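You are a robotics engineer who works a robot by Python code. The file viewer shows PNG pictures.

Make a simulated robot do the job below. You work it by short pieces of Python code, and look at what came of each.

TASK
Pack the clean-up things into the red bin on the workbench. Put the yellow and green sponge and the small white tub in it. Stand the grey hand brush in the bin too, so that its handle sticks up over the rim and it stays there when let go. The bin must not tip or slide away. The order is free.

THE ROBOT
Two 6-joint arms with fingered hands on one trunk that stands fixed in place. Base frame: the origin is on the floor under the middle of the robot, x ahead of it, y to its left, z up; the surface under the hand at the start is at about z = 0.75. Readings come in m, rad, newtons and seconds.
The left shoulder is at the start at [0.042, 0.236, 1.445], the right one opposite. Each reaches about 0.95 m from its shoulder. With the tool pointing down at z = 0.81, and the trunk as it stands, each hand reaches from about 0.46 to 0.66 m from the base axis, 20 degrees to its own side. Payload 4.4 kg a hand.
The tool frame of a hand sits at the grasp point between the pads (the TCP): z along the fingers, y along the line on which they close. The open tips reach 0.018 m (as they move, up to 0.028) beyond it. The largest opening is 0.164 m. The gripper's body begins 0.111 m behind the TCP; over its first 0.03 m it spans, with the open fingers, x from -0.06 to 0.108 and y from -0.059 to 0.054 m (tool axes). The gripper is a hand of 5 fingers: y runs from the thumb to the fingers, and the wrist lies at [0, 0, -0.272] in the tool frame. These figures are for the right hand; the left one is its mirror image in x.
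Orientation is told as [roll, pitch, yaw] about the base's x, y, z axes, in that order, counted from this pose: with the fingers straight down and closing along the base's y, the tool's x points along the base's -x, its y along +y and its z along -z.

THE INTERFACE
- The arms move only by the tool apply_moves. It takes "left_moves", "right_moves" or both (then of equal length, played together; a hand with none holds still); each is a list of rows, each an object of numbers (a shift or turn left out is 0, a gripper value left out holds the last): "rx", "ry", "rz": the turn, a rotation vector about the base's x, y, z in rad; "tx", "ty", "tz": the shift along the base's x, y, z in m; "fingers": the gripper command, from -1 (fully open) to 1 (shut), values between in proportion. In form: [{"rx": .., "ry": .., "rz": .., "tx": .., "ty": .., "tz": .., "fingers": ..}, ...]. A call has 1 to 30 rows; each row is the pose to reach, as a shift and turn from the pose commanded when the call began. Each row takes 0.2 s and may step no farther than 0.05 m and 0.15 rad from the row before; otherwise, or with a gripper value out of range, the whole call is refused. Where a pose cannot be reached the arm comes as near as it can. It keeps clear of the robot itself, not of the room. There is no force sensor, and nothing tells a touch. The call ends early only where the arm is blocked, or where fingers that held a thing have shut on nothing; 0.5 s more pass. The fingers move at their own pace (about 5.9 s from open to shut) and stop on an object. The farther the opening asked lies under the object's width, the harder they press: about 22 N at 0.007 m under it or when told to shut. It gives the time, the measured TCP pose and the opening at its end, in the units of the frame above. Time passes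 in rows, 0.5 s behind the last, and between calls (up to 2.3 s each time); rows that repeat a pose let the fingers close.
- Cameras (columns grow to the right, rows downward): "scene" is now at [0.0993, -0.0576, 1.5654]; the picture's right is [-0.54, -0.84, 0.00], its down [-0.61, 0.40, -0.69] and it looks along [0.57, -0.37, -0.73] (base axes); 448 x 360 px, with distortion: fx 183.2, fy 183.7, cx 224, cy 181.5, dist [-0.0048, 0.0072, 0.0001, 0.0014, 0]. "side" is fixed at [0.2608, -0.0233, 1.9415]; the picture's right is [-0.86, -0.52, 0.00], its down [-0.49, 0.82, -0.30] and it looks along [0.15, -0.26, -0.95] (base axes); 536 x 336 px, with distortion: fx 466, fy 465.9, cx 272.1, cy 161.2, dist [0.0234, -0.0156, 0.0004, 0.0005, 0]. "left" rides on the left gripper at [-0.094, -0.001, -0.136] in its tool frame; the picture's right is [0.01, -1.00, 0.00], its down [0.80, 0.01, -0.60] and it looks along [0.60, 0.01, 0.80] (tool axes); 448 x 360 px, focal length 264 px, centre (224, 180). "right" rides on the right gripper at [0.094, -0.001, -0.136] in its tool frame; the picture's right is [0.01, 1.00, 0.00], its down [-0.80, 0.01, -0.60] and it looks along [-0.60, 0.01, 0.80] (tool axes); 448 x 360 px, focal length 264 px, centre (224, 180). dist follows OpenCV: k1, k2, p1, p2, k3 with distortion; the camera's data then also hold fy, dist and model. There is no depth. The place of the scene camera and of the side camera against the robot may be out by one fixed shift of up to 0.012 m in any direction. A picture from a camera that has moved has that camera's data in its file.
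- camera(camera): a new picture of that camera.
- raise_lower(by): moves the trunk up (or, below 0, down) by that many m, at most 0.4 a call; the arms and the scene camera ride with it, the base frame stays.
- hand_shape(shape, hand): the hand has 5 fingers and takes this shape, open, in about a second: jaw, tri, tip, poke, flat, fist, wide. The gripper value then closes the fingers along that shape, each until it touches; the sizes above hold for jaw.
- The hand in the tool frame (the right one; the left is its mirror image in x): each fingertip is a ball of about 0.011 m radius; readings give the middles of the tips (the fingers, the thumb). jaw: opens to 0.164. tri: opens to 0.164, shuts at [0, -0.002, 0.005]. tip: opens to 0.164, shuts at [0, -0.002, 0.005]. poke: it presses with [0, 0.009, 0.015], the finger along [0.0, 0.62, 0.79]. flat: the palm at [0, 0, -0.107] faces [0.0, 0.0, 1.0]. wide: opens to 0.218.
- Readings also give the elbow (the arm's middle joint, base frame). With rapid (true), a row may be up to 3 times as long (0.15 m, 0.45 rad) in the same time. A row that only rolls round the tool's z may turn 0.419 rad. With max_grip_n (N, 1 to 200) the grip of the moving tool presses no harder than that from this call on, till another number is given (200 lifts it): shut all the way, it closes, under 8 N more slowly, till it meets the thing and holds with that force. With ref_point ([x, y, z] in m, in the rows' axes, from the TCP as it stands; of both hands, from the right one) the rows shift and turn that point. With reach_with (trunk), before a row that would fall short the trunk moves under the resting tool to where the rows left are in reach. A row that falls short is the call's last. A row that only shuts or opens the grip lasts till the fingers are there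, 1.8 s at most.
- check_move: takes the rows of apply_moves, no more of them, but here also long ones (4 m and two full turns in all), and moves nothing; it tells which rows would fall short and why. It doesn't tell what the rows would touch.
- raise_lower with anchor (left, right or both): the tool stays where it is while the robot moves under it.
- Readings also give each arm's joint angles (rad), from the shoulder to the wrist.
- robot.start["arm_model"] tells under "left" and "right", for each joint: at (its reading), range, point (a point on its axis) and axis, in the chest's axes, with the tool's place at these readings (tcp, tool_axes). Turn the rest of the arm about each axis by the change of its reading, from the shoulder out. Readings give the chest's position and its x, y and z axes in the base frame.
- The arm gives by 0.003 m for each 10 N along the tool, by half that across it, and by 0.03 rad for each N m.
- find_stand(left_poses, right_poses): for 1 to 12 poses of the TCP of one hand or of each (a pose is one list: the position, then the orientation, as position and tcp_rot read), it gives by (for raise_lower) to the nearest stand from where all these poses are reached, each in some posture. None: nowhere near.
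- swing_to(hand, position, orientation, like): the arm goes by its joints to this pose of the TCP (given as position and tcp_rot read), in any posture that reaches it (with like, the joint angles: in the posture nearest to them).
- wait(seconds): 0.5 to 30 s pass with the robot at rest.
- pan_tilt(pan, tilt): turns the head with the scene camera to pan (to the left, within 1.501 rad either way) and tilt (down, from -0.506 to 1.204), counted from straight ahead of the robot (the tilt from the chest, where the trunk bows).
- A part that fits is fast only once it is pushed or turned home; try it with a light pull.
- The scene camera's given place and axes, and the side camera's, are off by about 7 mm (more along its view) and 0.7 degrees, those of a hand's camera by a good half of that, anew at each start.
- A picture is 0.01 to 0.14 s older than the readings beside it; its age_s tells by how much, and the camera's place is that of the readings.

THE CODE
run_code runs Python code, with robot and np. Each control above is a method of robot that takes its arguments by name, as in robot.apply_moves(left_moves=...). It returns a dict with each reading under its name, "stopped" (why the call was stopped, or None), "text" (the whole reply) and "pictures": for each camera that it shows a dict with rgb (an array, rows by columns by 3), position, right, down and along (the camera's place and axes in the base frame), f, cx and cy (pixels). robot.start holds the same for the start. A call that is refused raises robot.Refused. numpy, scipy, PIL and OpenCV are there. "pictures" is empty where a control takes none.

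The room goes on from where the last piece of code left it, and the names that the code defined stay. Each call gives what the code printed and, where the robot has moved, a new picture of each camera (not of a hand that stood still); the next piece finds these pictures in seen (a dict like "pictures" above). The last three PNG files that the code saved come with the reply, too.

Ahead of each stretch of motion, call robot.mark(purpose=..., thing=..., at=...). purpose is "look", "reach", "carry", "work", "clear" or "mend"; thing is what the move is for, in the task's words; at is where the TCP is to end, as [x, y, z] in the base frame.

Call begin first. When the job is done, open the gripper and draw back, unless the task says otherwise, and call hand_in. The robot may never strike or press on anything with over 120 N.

Request:
begin()

```text
The code runs in /workdir/runs/start0.
time_s: 0.0
left_position: [0.6499, -0.0499, 1.2598]
left_tcp_rot: [0.002, 0.002, 0.003]
left_width: 0.164
left_shape: jaw
left_fingertips: [[-0.0431, 0.0923, 0.0061], [-0.0143, 0.0934, 0.0064], [0.0148, 0.093, 0.0059], [0.0426, 0.0932, 0.0065], [-0.0004, -0.0973, 0.0033]]
left_joint angles: [1.548, -0.084, 0.0, 0.585, 0.297, -1.997, 2.1]
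left_elbow: [0.3705, 0.1039, 1.4253]
right_position: [0.3871, -0.5344, 1.1725]
right_tcp_rot: [0.0, -0.004, 0.002]
right_width: 0.1638
right_shape: jaw
right_fingertips: [[0.0425, 0.0927, 0.0067], [0.0139, 0.0934, 0.0067], [-0.0139, 0.0929, 0.0065], [-0.0428, 0.0934, 0.0068], [0.0001, -0.0962, 0.0038]]
right_joint angles: [-0.454, 2.227, 0.0, 1.831, -1.009, 0.976, 1.672]
right_elbow: [0.095, -0.5293, 1.6172]
trunk travel left (down, up): [-0.676, 0.065]
chest position: [0.0091, -0.0053, 1.4224]
chest axes: [[1.0, 0.0, -0.0073], [0.0, 1.0, 0.004], [0.0073, -0.004, 1.0]]
head pan, tilt: [-0.576, 0.808]
at 0 s; pictures: scene, right, left, side
```

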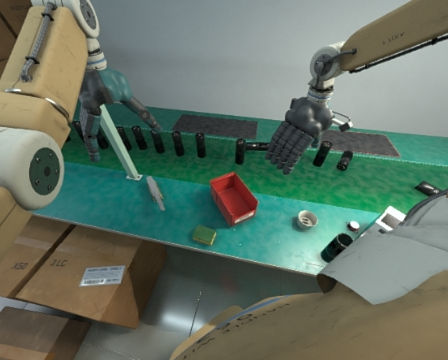

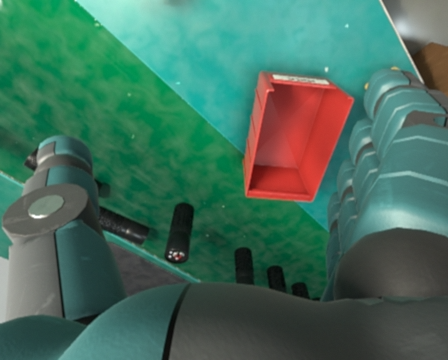

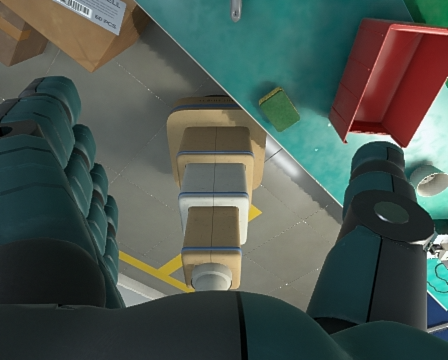

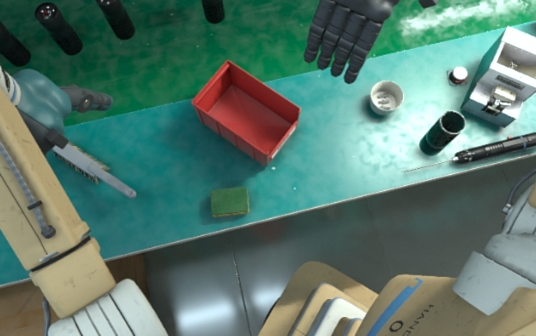

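```python
import cv2, json
from PIL import Image
S=robot.start
print(S.keys())
for k,p in S['pictures'].items():
    print(k,{a:(b if a!='rgb' else b.shape) for a,b in p.items()})
print(S['arm_model'])
def up(p,name,s=3,box=None):
    im=Image.fromarray(p['rgb'] if isinstance(p,dict) else p)
    if box: im=im.crop(box)
    im=im.resize((int(im.width*s),int(im.height*s)),Image.BICUBIC); im.save(name)
up(S['pictures']['side'],'side.png',3)
up(S['pictures']['scene'],'scene.png',3)
up(S['pictures']['left'],'left.png',3)
```

```text
dict_keys(['stopped', 'text', 'time_s', 'left_position', 'left_tcp_rot', 'left_width', 'left_shape', 'left_fingertips', 'left_joint angles', 'left_elbow', 'right_position', 'right_tcp_rot', 'right_width', 'right_shape', 'right_fingertips', 'right_joint angles', 'right_elbow', 'trunk travel left (down, up)', 'chest position', 'chest axes', 'head pan, tilt', 'pictures', 'arm_model'])
scene {'position': array([ 0.0993, -0.0576,  1.5654]), 'right': array([-5.448e-01, -8.386e-01,  1.000e-04]), 'down': array([-0.6107,  0.3967, -0.6853]), 'along': array([ 0.5747, -0.3734, -0.7282]), 'f': 183.2, 'cx': 224.0, 'cy': 181.5, 'fy': 183.7, 'dist': array([-0.0048,  0.0072,  0.0001,  0.0014,  0.    ]), 'model': 'radial', 'age_s': 0.087, 'rgb': (360, 448, 3)}
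right {'position': array([ 0.2903, -0.5356,  1.308 ]), 'right': array([-0.0138,  0.9999, -0.0024]), 'down': array([0.7993, 0.0125, 0.6008]), 'along': array([ 0.6009,  0.0064, -0.7994]), 'f': 263.8, 'cx': 224.0, 'cy': 180.0, 'age_s': 0.085, 'rgb': (360, 448, 3)}
left {'position': array([ 0.7459, -0.0521,  1.3938]), 'right': array([-0.0098, -1.    , -0.0026]), 'down': array([-0.7998,  0.0063,  0.6004]), 'along': array([-0.6003,  0.008 , -0.7998]), 'f': 263.8, 'cx': 224.0, 'cy': 180.0, 'age_s': 0.099, 'rgb': (360, 448, 3)}
side {'position': array([ 0.2608, -0.0233,  1.9415]), 'right': array([-0.8569, -0.5155,  0.    ]), 'down': array([-0.4921,  0.8179, -0.2983]), 'along': array([ 0.1538, -0.2556, -0.9545]), 'f': 466.0, 'cx': 272.1, 'cy': 161.2, 'fy': 465.9, 'dist': array([ 0.0234, -0.0156,  0.0004,  0.0005,  0.    ]), 'model': 'radial', 'age_s': 0.09, 'rgb': (336, 536, 3)}
{'left': {'at': [1.54846, -0.08395, 0.0, 0.58521, 0.29618, -1.99613, 2.09928], 'range': [[-1.15192, 2.96706], [-0.40143, 2.56563], [0.0, 0.0], [0.03491, 2.51327], [-2.86234, 2.86234], [-2.00713, 2.00713], [-3.00197, 3.00197]], 'point': [[0.011, 0.1762, 0.0004], [0.0321, 0.2421, 0.0202], [0.1305, 0.2047, 0.0071], [0.3607, 0.1085, 0.0061], [0.4578, 0.0625, 0.0239], [0.6314, -0.0384, 0.1184], [0.6321, -0.0388, 0.0634]], 'axis': [[0.0018, -0.9565, -0.2916], [0.0162, -0.2916, 0.9564], [0.0, 0.0, 0.0], [-0.3729, -0.8893, -0.2648], [-0.7823, 0.4548, -0.4256], [-0.5023, -0.8647, -0.0007], [-0.0127, 0.0066, 0.9999]], 'slides': [False, False, False, False, False, False, False], 'tcp': [0.6349, -0.0402, -0.1536], 'tool_axes': [[-0.9999, -0.0023, -0.0127], [-0.0022, 1.0, -0.0066], [0.0127, -0.0066, -0.9999]]}, 'right': {'at': [-0.45396, 2.22687, 0.0, 1.83102, -1.0095, 0.97651, 1.67203], 'range': [[-1.15192, 2.96706],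 [-0.40143, 2.56563], [0.0, 0.0], [0.03491, 2.51327], [-2.86234, 2.86234], [-2.00713, 2.00713], [-3.00197, 3.00197]], 'point': [[0.011, -0.1646, 0.0018], [0.0016, -0.236, 0.0041], [0.0174, -0.3209, 0.0657], [0.0822, -0.5231, 0.1966], [0.1807, -0.5397, 0.1534], [0.3655, -0.5221, 0.0317], [0.3664, -0.5227, -0.0233]], 'axis': [[-0.0019, -0.9541, 0.2994], [-0.9014, 0.1313, 0.4127], [0.0, 0.0, 0.0], [0.4065, 0.5848, 0.702], [0.8326, 0.0792, -0.5482], [-0.102, 0.9947, -0.0113], [0.0152, -0.0098, -0.9998]], 'slides': [False, False, False, False, False, False, False], 'tcp': [0.3697, -0.5248, -0.2402], 'tool_axes': [[-0.9999, -0.0011, -0.0152], [-0.001, 1.0, -0.0098], [0.0152, -0.0098, -0.9998]]}}
at 0 s; pictures: side.png, scene.png, left.png
```

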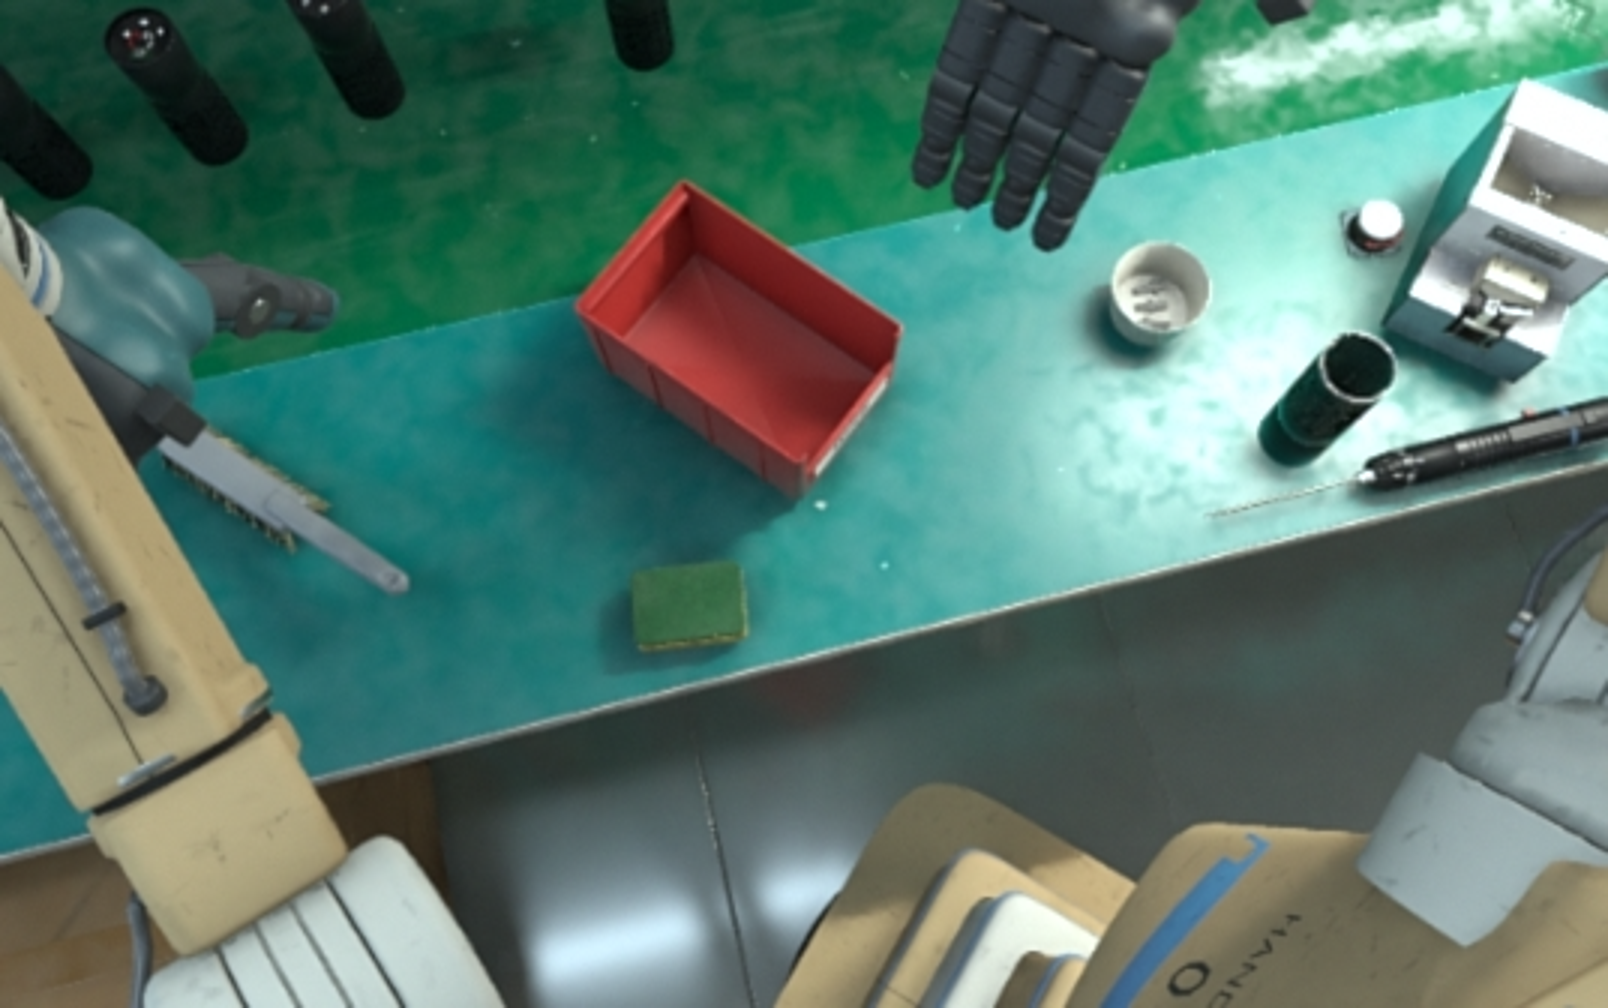

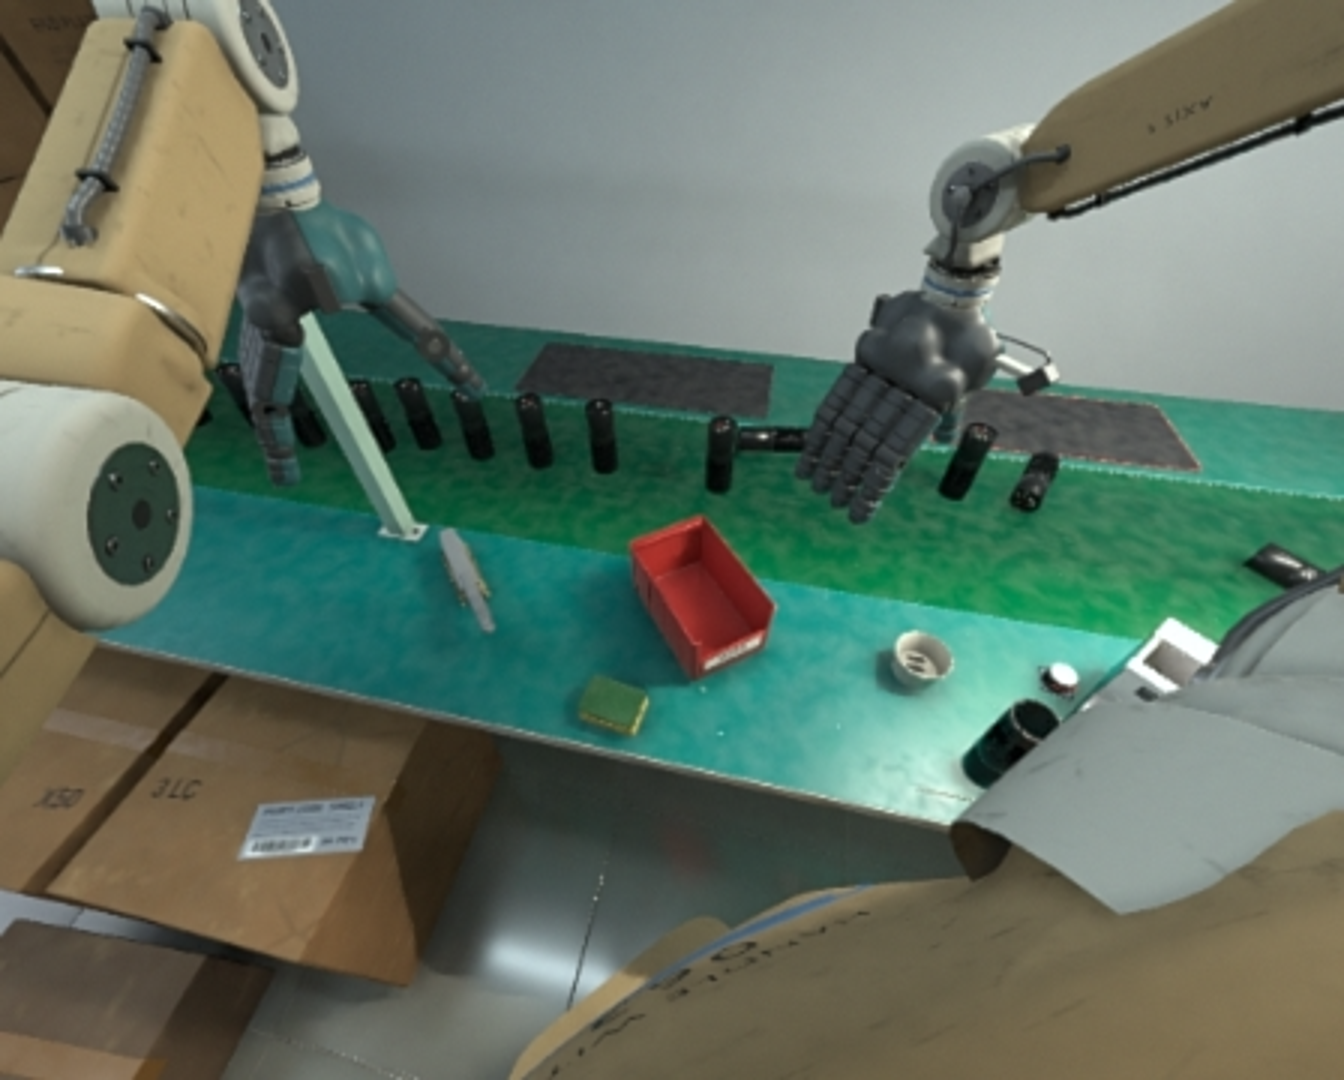

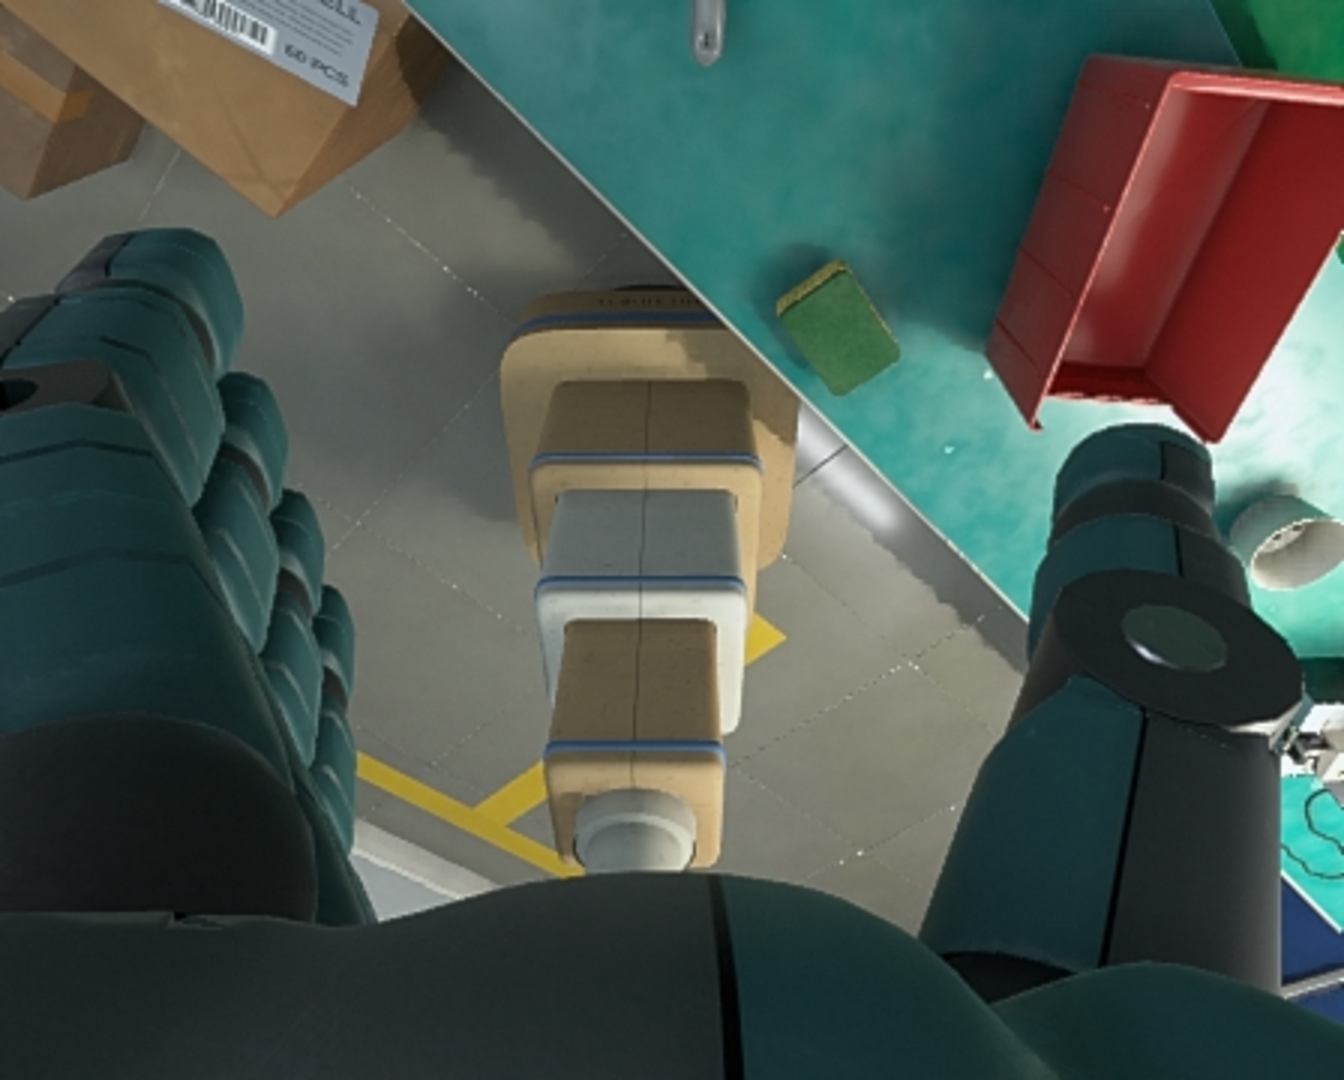

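```python
def avg(cam,n=6):
    ps=[robot.camera(camera=cam)['pictures'][cam] for i in range(n)]
    p=dict(ps[-1]); p['rgb']=np.mean([q['rgb'].astype(float) for q in ps],0).round().astype(np.uint8); return p
P0={c:avg(c) for c in ['side','scene','left','right']}
def crop(p,box,s):
    im=Image.fromarray(p['rgb']).crop(box); return im.resize((im.width*s,im.height*s),Image.LANCZOS)
def tile(ims,name):
    W=sum(i.width for i in ims);H=max(i.height for i in ims);o=Image.new('RGB',(W,H));x=0
    for i in ims:o.paste(i,(x,0));x+=i.width
    o.save(name)
tile([crop(P0['side'],(360,70,420,130),10),crop(P0['scene'],(285,200,330,245),12),crop(P0['left'],(400,155,448,205),10)],'a.png')
tile([crop(P0['side'],(40,125,150,210),8),crop(P0['scene'],(115,160,185,220),11)],'b.png')
up(P0['right'],'c.png',3)
```

```text
at 0 s; pictures: a.png, b.png, c.png
```

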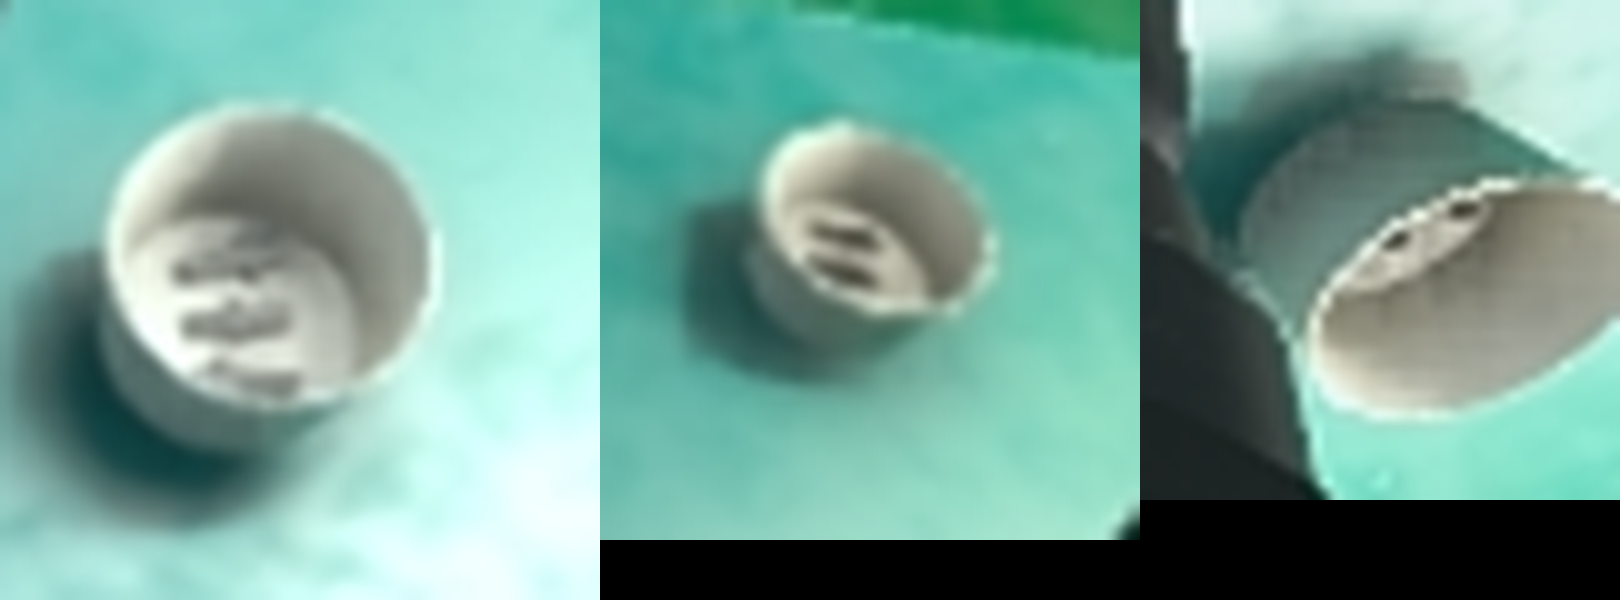

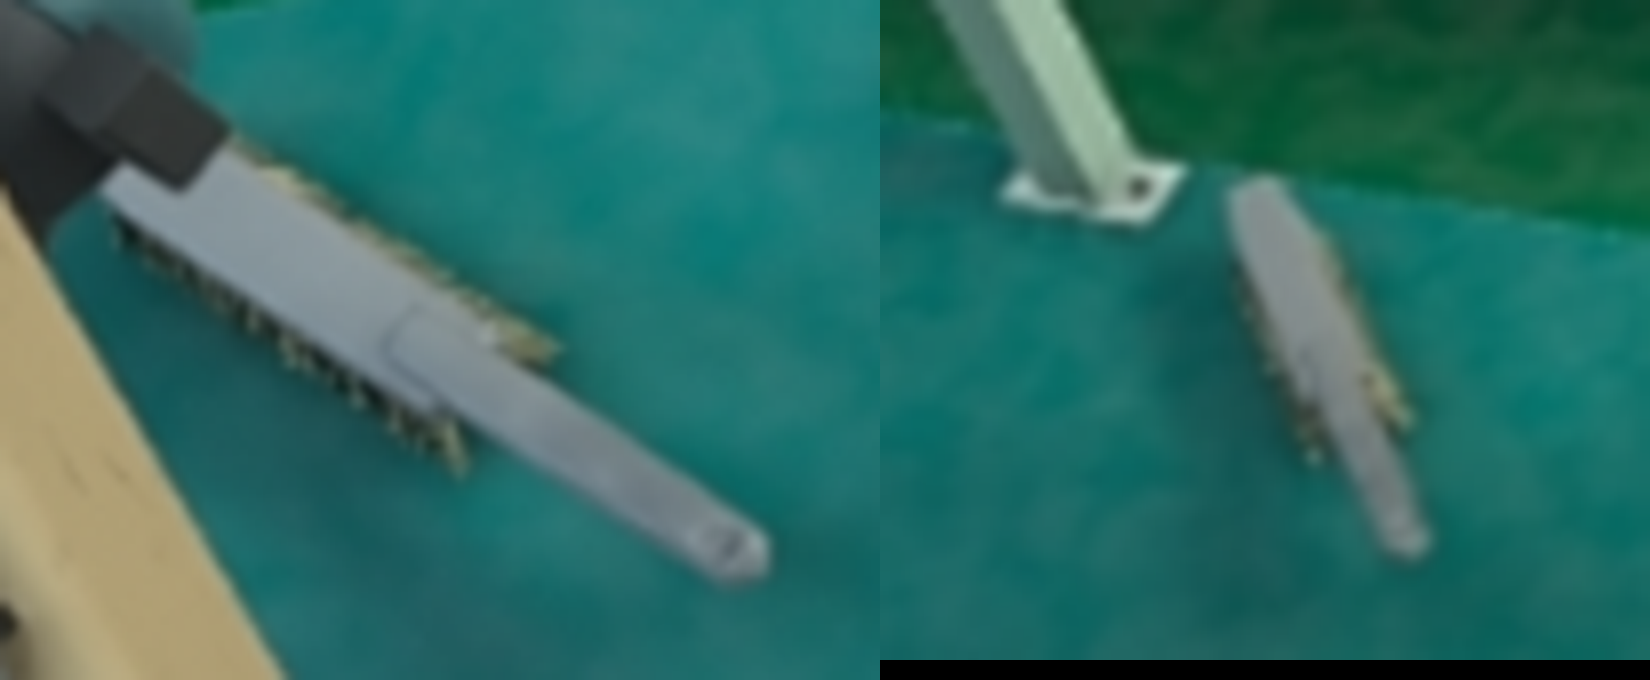

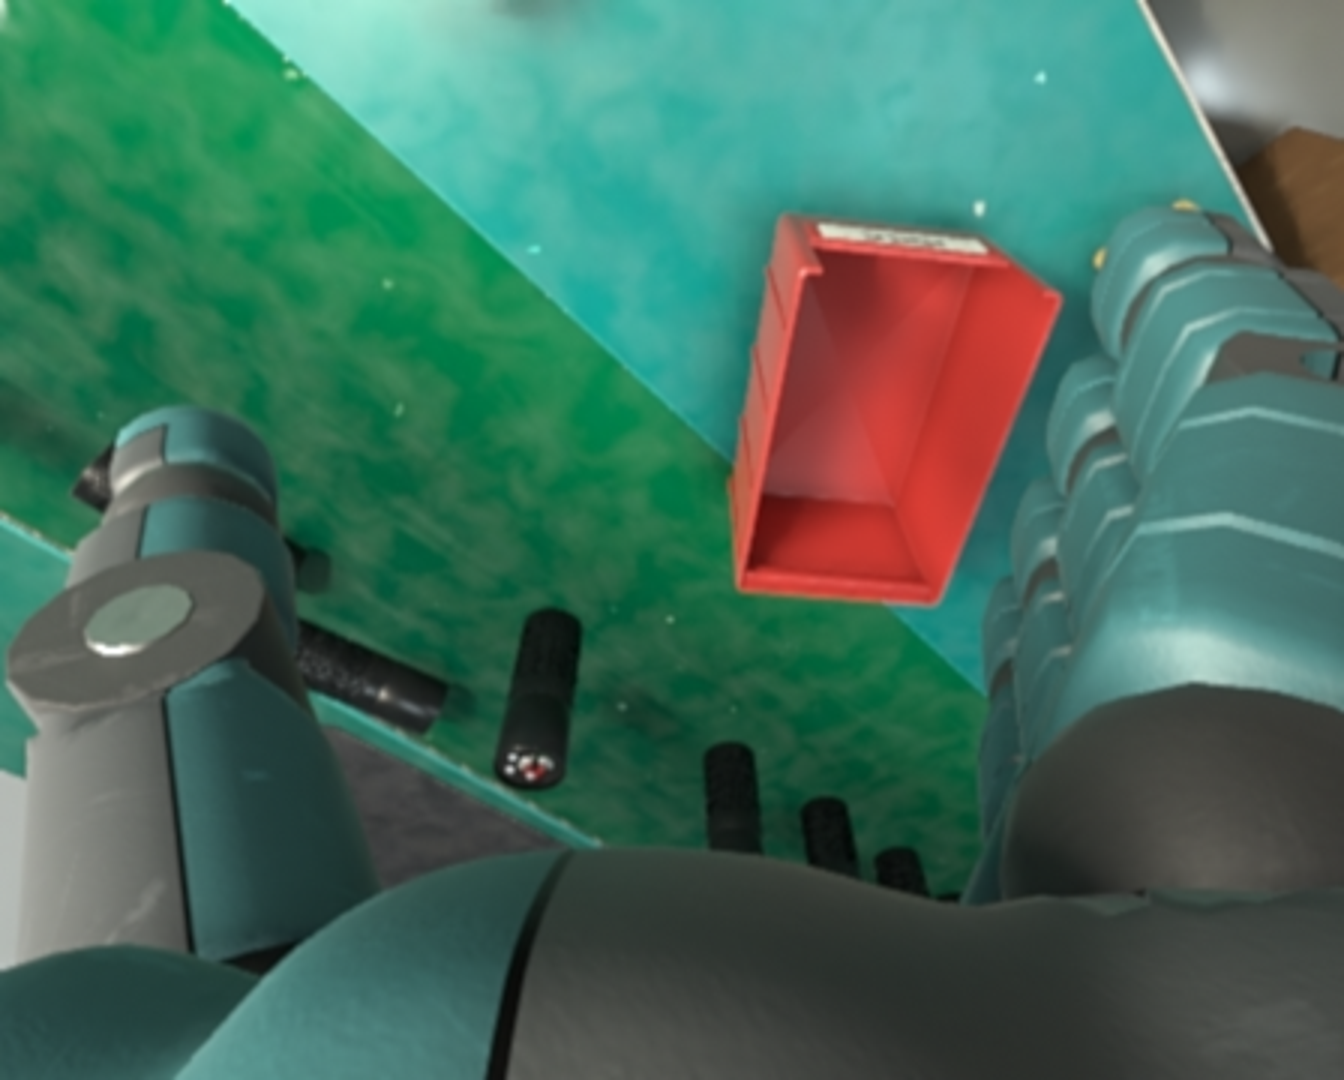

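```python
from PIL import ImageDraw
def Rm(p): return np.array([p['right'],p['down'],p['along']],float)
def ray(p,uv):
    K=np.array([[p['f'],0,p['cx']],[0,p.get('fy',p['f']),p['cy']],[0,0,1]])
    n=cv2.undistortPoints(np.array([[uv]],float),K,np.array(p.get('dist',np.zeros(5)),float))[0,0]
    d=Rm(p).T@np.array([n[0],n[1],1]); return np.array(p['position'],float),d/np.linalg.norm(d)
def proj(p,X):
    X=np.atleast_2d(np.array(X,float))
    K=np.array([[p['f'],0,p['cx']],[0,p.get('fy',p['f']),p['cy']],[0,0,1]])
    c=(X-p['position'])@Rm(p).T
    return cv2.projectPoints(c,np.zeros(3),np.zeros(3),K,np.array(p.get('dist',np.zeros(5)),float))[0][:,0]
def onz(p,uv,z):
    o,d=ray(p,uv); return o+d*(z-o[2])/d[2]
def tri(obs):
    A=np.zeros((3,3));b=np.zeros(3);rs=[ray(p,uv) for p,uv in obs]
    for o,d in rs:
        M=np.eye(3)-np.outer(d,d);A+=M;b+=M@o
    X=np.linalg.solve(A,b)
    return X,[round(float(np.linalg.norm(np.cross(X-o,d))),4) for o,d in rs]
def gcrop(p,box,s,step=10,pts=None,lines=None):
    im=crop(p,box,s);d=ImageDraw.Draw(im)
    for u in range((box[0]//step+1)*step,box[2],step):
        x=(u-box[0])*s; d.line([(x,0),(x,8)],fill='yellow'); d.text((x+2,8),str(u),fill='yellow')
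    for v in range((box[1]//step+1)*step,box[3],step):
        y=(v-box[1])*s; d.line([(0,y),(8,y)],fill='yellow'); d.text((10,y-4),str(v),fill='yellow')
    if pts is not None:
        for u,v in proj(p,pts):
            x=(u-box[0])*s;y=(v-box[1])*s;d.ellipse([x-3,y-3,x+3,y+3],outline='magenta')
    if lines is not None:
        for L in lines:
            q=(proj(p,L)-np.array(box[:2]))*s; d.line([tuple(a) for a in q],fill='yellow')
    return im
np.set_printoptions(precision=4,suppress=True,linewidth=160)
tile([gcrop(P0['side'],(180,50,310,230),6),gcrop(P0['scene'],(185,160,270,255),10)],'a.png')
tile([gcrop(P0['left'],(220,0,448,160),6)],'b.png')
tile([gcrop(P0['right'],(230,10,400,210),6)],'c.png')
```

```text
at 0 s; pictures: a.png, b.png, c.png
```

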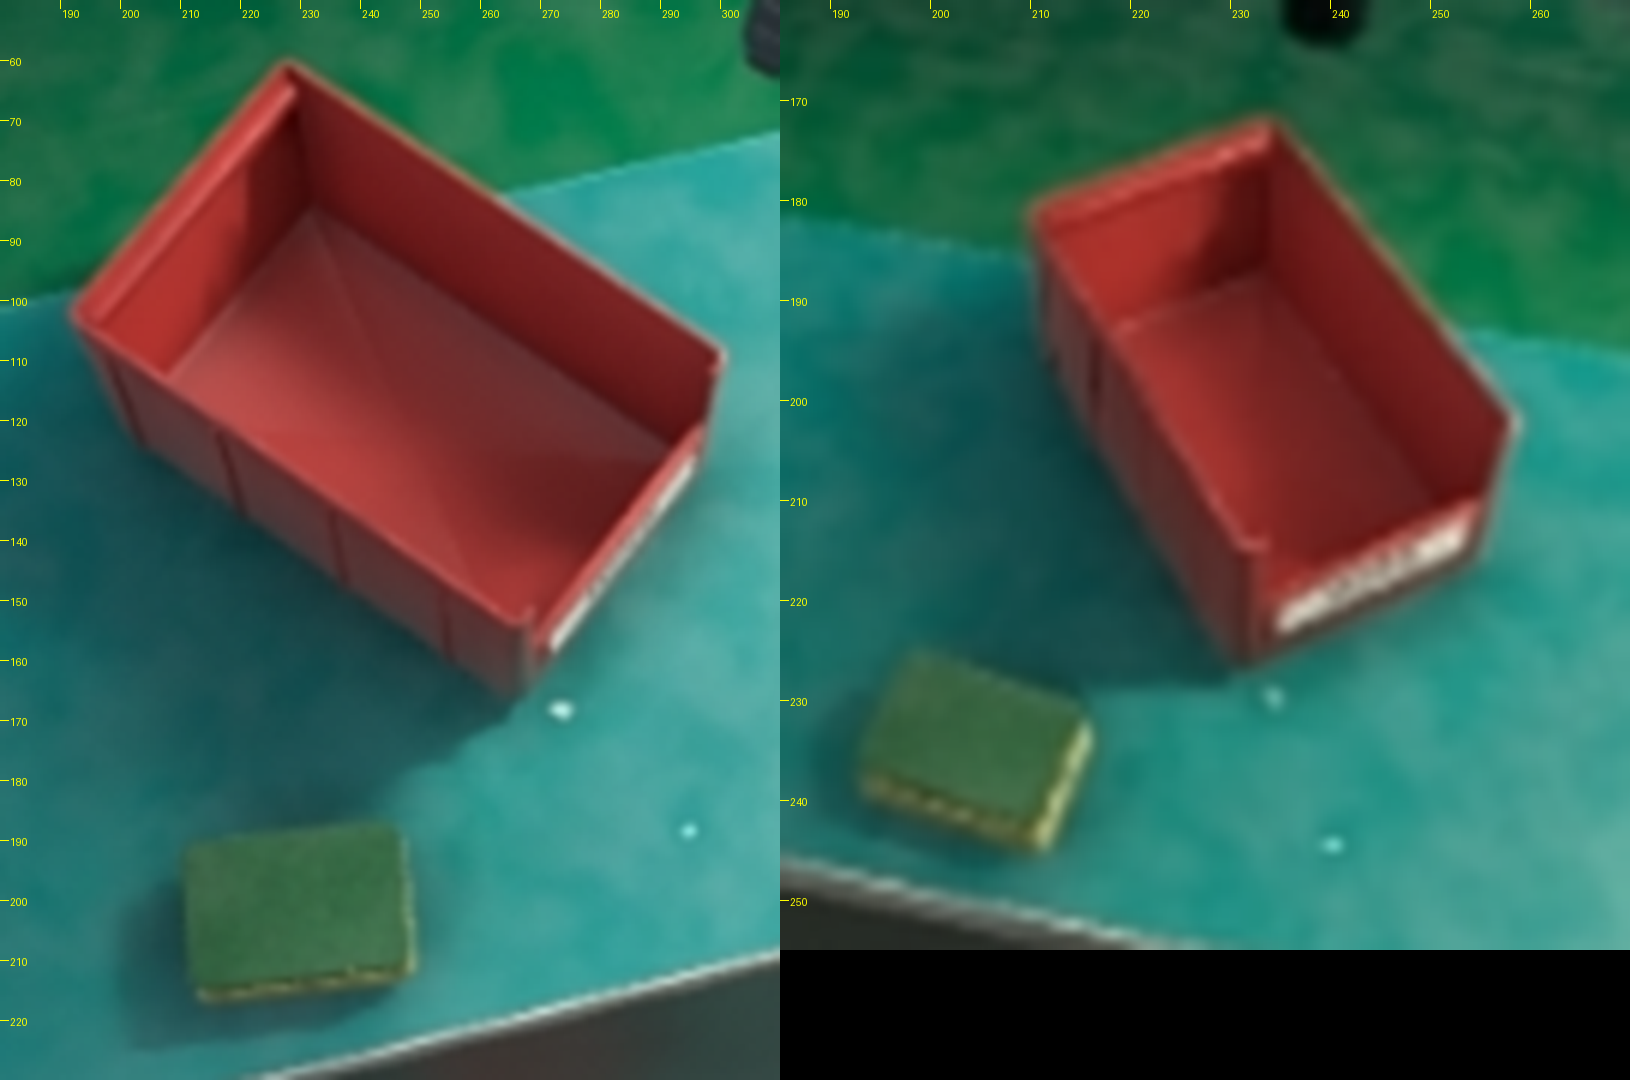

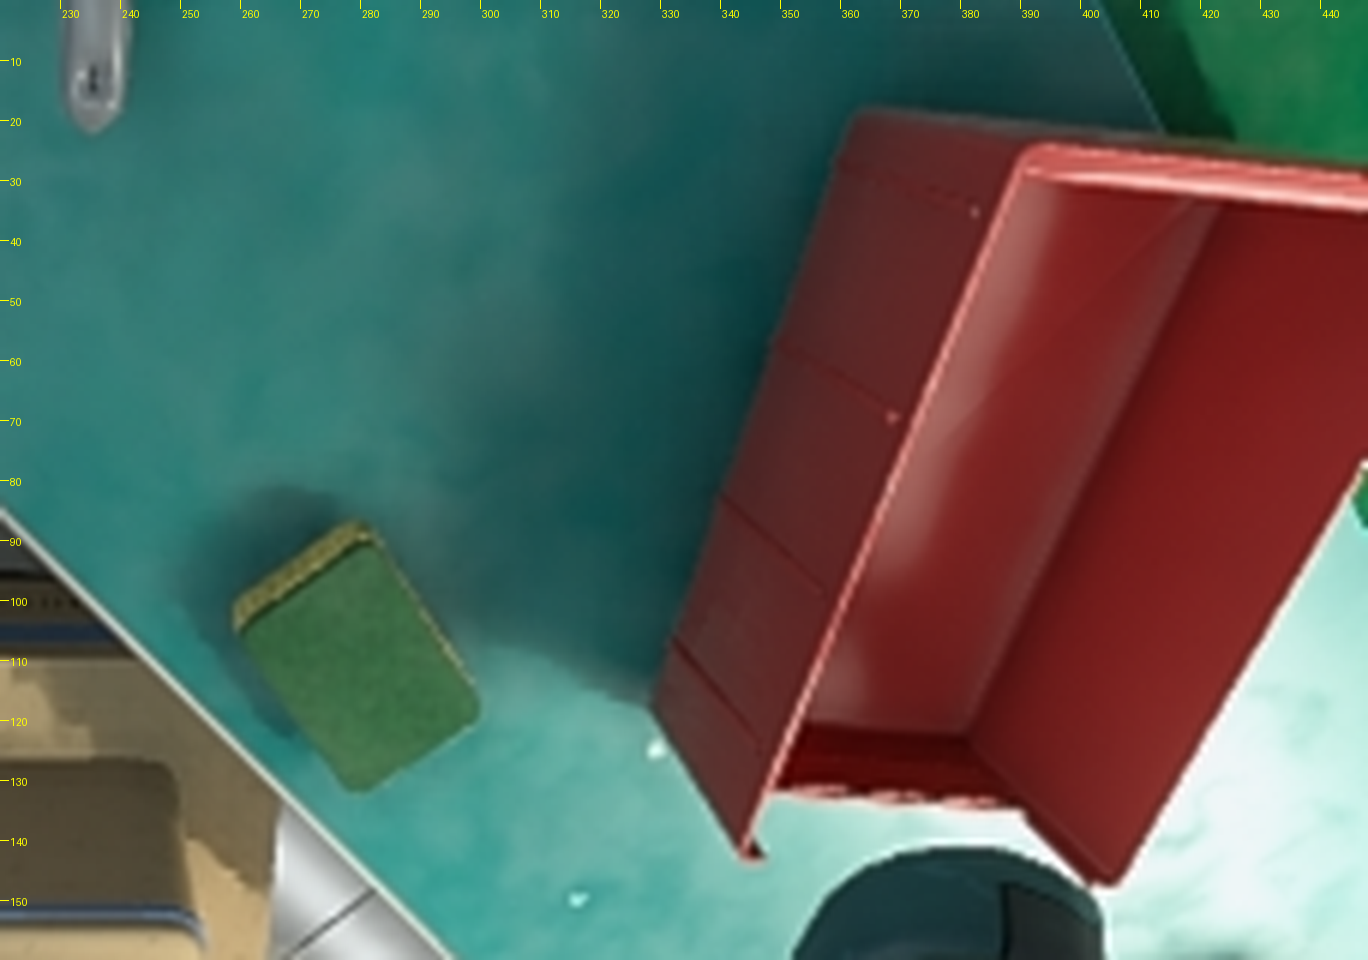

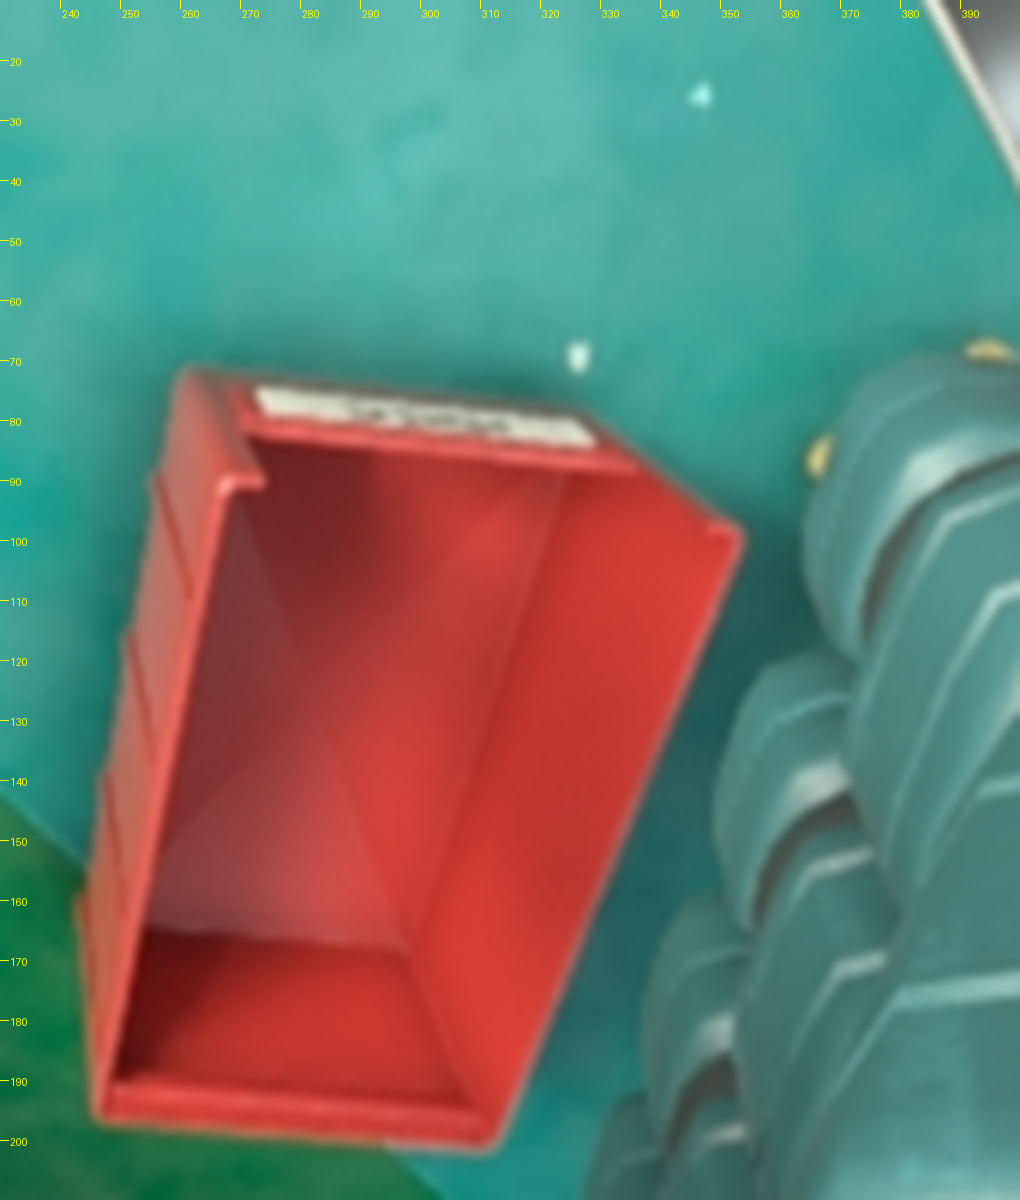

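```python
from scipy.optimize import least_squares
from scipy.spatial.transform import Rotation as Rot
def a_(x,y): return (180+x/6,50+y/6)
def s_(x,y): return (185+(x-780)/10,160+y/10)
def l_(x,y): return (220+x/6,y/6)
def r_(x,y): return (230+x/6,10+y/6)
OBS={
'sp1':dict(side=a_(561,710),scene=s_(1273,697),left=l_(657,749),right=r_(579,356)),
'sp2':dict(side=a_(689,831),scene=s_(1332,845),left=l_(578,900),right=r_(701,95)),
'FL':dict(side=a_(519,629),scene=s_(1246,552),left=l_(741,858),right=r_(747,529)),
'FR':dict(side=a_(729,352),scene=s_(1524,418),left=l_(1119,887),right=r_(220,477)),
'BL':dict(side=a_(67,315),scene=s_(1026,208),left=l_(1026,142),right=r_(497,1153)),
'BR':dict(side=a_(287,57),scene=s_(1276,114),right=r_(92,1121)),
'FLb':dict(side=a_(517,703),scene=s_(1241,678),left=l_(650,708),right=r_(580,405)),
'FRb':dict(scene=s_(1481,560),right=r_(181,364)),
'BLb':dict(left=l_(858,105),side=a_(128,437)),
'hole':dict(side=(40+729/8,125+545/8),left=l_(94,80),scene=(115+(1403-880)/11,160+531/11)),
'spA':dict(side=a_(182,845),scene=s_(912,645),left=l_(370,540)),
'spB':dict(side=a_(399,820),scene=s_(1086,710),left=l_(484,716)),
'spC':dict(side=a_(409,962),scene=s_(1033,820),left=l_(355,799)),
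'spD':dict(side=a_(190,988),scene=s_(856,765),left=l_(240,630)),
}
for k,o in OBS.items(): print(k,*tri([(P0[c],uv) for c,uv in o.items()]))
def corr(p,d):
    q=dict(p);R=Rot.from_rotvec(d[3:]).as_matrix()
    q['position']=np.array(p['position'])+d[:3]
    for a in['right','down','along']:q[a]=R@np.array(p[a])
    return q
cams=['side','scene','left','right'];keys=list(OBS)
X0=np.array([tri([(P0[c],uv) for c,uv in OBS[k].items()])[0] for k in keys])
sig={'side':(.008,.008),'scene':(.008,.008),'left':(.003,.005),'right':(.003,.005)}
def res(v):
    D=v[:24].reshape(4,6);X=v[24:].reshape(-1,3);r=[]
    for c,d in zip(cams,D):
        r+=list(d[:3]/sig[c][0])+list(d[3:]/sig[c][1]);q=corr(P0[c],d)
        for k,x in zip(keys,X):
            if c in OBS[k]: r+=list((proj(q,x)[0]-OBS[k][c])/(0.3 if k in('sp1','sp2') else 0.6))
    return np.array(r)
so=least_squares(res,np.r_[np.zeros(24),X0.ravel()])
D=so.x[:24].reshape(4,6);X=dict(zip(keys,so.x[24:].reshape(-1,3)))
print(D,so.cost)
for k in X:print(k,X[k])
C0={c:corr(P0[c],d) for c,d in zip(cams,D)}
```

```text
sp1 [ 0.4377 -0.3306  0.7499] [0.0037, 0.0115, 0.0058, 0.0094]
sp2 [ 0.3613 -0.3115  0.75  ] [0.0031, 0.0106, 0.006, 0.0094]
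FL [ 0.451  -0.319   0.8729] [0.0033, 0.0103, 0.0054, 0.0085]
FR [ 0.4385 -0.4669  0.8738] [0.0035, 0.012, 0.0066, 0.0081]
BL [ 0.6833 -0.3391  0.8742] [0.0031, 0.0119, 0.005, 0.0082]
BR [ 0.6645 -0.4872  0.8818] [0.0066, 0.0083, 0.0077]
FLb [ 0.4558 -0.3245  0.7462] [0.0045, 0.0117, 0.0055, 0.0105]
FRb [ 0.4315 -0.464   0.7773] [0.0057, 0.0057]
BLb [ 0.6819 -0.3424  0.7378] [0.0025, 0.0025]
hole [ 0.6986 -0.0778  0.8208] [0.0044, 0.0062, 0.0101]
spA [ 0.5442 -0.1888  0.7826] [0.0049, 0.0116, 0.0072]
spB [ 0.4707 -0.2443  0.7805] [0.0032, 0.0091, 0.0063]
spC [ 0.435  -0.1945  0.7848] [0.0046, 0.0103, 0.0065]
spD [ 0.5075 -0.1403  0.7772] [0.0052, 0.0106, 0.0054]
[[-0.0035  0.0051  0.0018 -0.0035  0.0002 -0.0028]
 [-0.0066  0.0084  0.0027  0.0053  0.0049  0.0039]
 [-0.0019 -0.0012 -0.      0.0002  0.004   0.0011]
 [ 0.0033 -0.0007 -0.0006  0.0002 -0.0043 -0.0038]] 12.292820399974316
sp1 [ 0.4357 -0.3287  0.7462]
sp2 [ 0.3589 -0.3097  0.746 ]
FL [ 0.4496 -0.317   0.8707]
FR [ 0.4367 -0.4654  0.8703]
BL [ 0.6824 -0.3372  0.8721]
BR [ 0.6685 -0.4872  0.8727]
FLb [ 0.4535 -0.3227  0.7422]
FRb [ 0.4389 -0.4631  0.7495]
BLb [ 0.6784 -0.3444  0.7381]
hole [ 0.6949 -0.0735  0.8156]
spA [ 0.5394 -0.1848  0.7777]
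spB [ 0.4655 -0.2415  0.7763]
spC [ 0.4293 -0.1912  0.7799]
spD [ 0.5026 -0.1362  0.7739]
at 0 s; pictures: none, as the robot has not moved
```

```python
def bs(x,y): return (40+x/8,125+y/8)
def bc(x,y): return (115+(x-880)/11,160+y/11)
sd,sc,lf,rt=[C0[c] for c in cams]
for n,a,b in [('hend',bs(765,568),bc(1412,556)),('bristR',bs(563,348),bc(1414,421)),('bristL',bs(463,474),bc(1316,463)),('hstart',bs(398,325),bc(1318,350))]:
    print(n,*tri([(sd,a),(sc,b)]))
for z in(0.80,0.81,0.82):
    print(z,'head end',onz(sc,bc(1252,178),z),'head near corners',onz(sd,bs(500,336),z),onz(sd,bs(437,412),z),'far',onz(sd,bs(226,150),z),onz(sd,bs(103,187),z))
    print('  handle edges',onz(sd,bs(600,412),z),onz(sd,bs(560,475),z), onz(sd,bs(750,517),z),onz(sd,bs(712,573),z))
print('post',onz(sc,bc(1000,200),.748),onz(sc,bc(1148,222),.748),onz(sc,bc(1187,166),.748))
print('post top',onz(sc,(308/3,315/3),1.0),onz(sc,(308/3,315/3),1.1),onz(sc,(308/3,315/3),1.2))
# tub
def ts(x,y): return (360+x/10,70+y/10)
def tc(x,y): return (285+(x-600)/12,200+y/12)
def tl(x,y): return (400+(x-1140)/10,155+y/10)
rim=[(sd,ts(*q)) for q in [(105,250),(270,101),(442,255),(275,409),(150,150),(395,148),(150,355),(395,365)]]+[(sc,tc(*q)) for q in [(760,190),(835,121),(998,245),(925,314),(945,158),(810,278)]]+[(lf,tl(*q)) for q in [(1308,345),(1400,421),(1520,178),(1390,228),(1560,365)]]
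def rr(v): return [np.linalg.norm(onz(p,uv,v[2])[:2]-v[:2])-v[3] for p,uv in rim]
t=least_squares(rr,[.2,-.6,.8,.04]);print(t.x,np.round(t.fun,4))
base=[(sd,ts(*q)) for q in [(100,335),(150,420),(230,450)]]+[(sc,tc(*q)) for q in [(745,245),(790,325),(850,352)]]+[(lf,tl(*q)) for q in [(1240,235),(1300,140),(1400,100)]]
for p,uv in base: print(np.linalg.norm(onz(p,uv,.748)[:2]-t.x[:2]))
print('cup',onz(sd,(1295/3,430/3),.748),tri([(sd,(1358/3,367/3)),(sc,(1033/3,722/3))]))
print('bottle',tri([(sd,(1381/3,217/3)),(sc,(1062/3,675/3))]))
print('feeder',onz(sd,(1385/3,325/3),.748),onz(sd,(1510/3,385/3),.748),tri([(sd,(1525/3,80/3)),(sc,(1170/3,618/3))]))
print('lip',tri([(rt,r_(640,467)),(lf,l_(775,795))]),tri([(rt,r_(245,428)),(lf,l_(1020,808)),(sc,s_(1475,500))]))
print('edge',onz(sd,(0,860/3),.748),onz(sd,(1608/3,458/3),.748))
```

```text
hend [ 0.6835 -0.0733  0.8101] [0.0011, 0.0011]
bristR [ 0.8073 -0.1038  0.7514] [0.0001, 0.0001]
bristL [ 0.8102 -0.0526  0.7495] [0.0003, 0.0003]
hstart [ 0.8355 -0.0779  0.7977] [0.0019, 0.0019]
0.8 head end [ 0.9692 -0.0848  0.8   ] head near corners [ 0.8045 -0.0934  0.8   ] [ 0.8062 -0.063   0.8   ] far [ 0.9185 -0.0985  0.8   ] [ 0.9444 -0.0682  0.8   ]
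  handle edges [ 0.762  -0.0894  0.8   ] [ 0.7604 -0.0663  0.8   ] [ 0.7011 -0.0858  0.8   ] [ 0.7006 -0.0651  0.8   ]
0.81 head end [ 0.9578 -0.0843  0.81  ] head near corners [ 0.7997 -0.0927  0.81  ] [ 0.8014 -0.0626  0.81  ] far [ 0.9127 -0.0978  0.81  ] [ 0.9384 -0.0678  0.81  ]
  handle edges [ 0.7576 -0.0887  0.81  ] [ 0.756  -0.0658  0.81  ] [ 0.6972 -0.0852  0.81  ] [ 0.6967 -0.0647  0.81  ]
0.82 head end [ 0.9464 -0.0839  0.82  ] head near corners [ 0.7949 -0.092   0.82  ] [ 0.7966 -0.0622  0.82  ] far [ 0.9069 -0.0971  0.82  ] [ 0.9324 -0.0674  0.82  ]
  handle edges [ 0.7532 -0.0881  0.82  ] [ 0.7516 -0.0654  0.82  ] [ 0.6933 -0.0846  0.82  ] [ 0.6928 -0.0643  0.82  ]
post [1.0891 0.0386 0.748 ] [ 1.0261 -0.0275  0.748 ] [ 1.0585 -0.0586  0.748 ]
post top [ 1.601 -0.017  1.   ] [ 1.3355 -0.0227  1.1   ] [ 1.07   -0.0283  1.2   ]
[ 0.2708 -0.6483  0.7979  0.0451] [-0.0008  0.0009  0.0011  0.0002 -0.0017  0.003   0.0001 -0.0002  0.0023  0.0007 -0.0011 -0.001  -0.0012  0.0016 -0.0012  0.0004 -0.001  -0.0004 -0.0018]
0.03564749576608413
0.03541038278742993
0.03567913664799139
0.03979678233347222
0.03498266351099233
0.03406317134901525
0.036344184722064445
0.037522148941421606
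0.03658440348714615
cup [ 0.1032 -0.6098  0.748 ] (array([ 0.1043, -0.6097,  0.8953]), [0.003, 0.003])
bottle (array([ 0.1293, -0.8362,  0.7601]), [0.0037, 0.0037])
feeder [ 0.0759 -0.7465  0.748 ] [-0.0459 -0.7498  0.748 ] (array([ 0.0921, -0.9273,  0.8949]), [0.003, 0.003])
lip (array([ 0.4507, -0.339 ,  0.831 ]), [0.0071, 0.0071]) (array([ 0.4409, -0.4509,  0.8144]), [0.0007, 0.0018, 0.0012])
edge [0.8577 0.2787 0.748 ] [-0.1479 -0.7289  0.748 ]
at 0 s; pictures: none, as the robot has not moved
```

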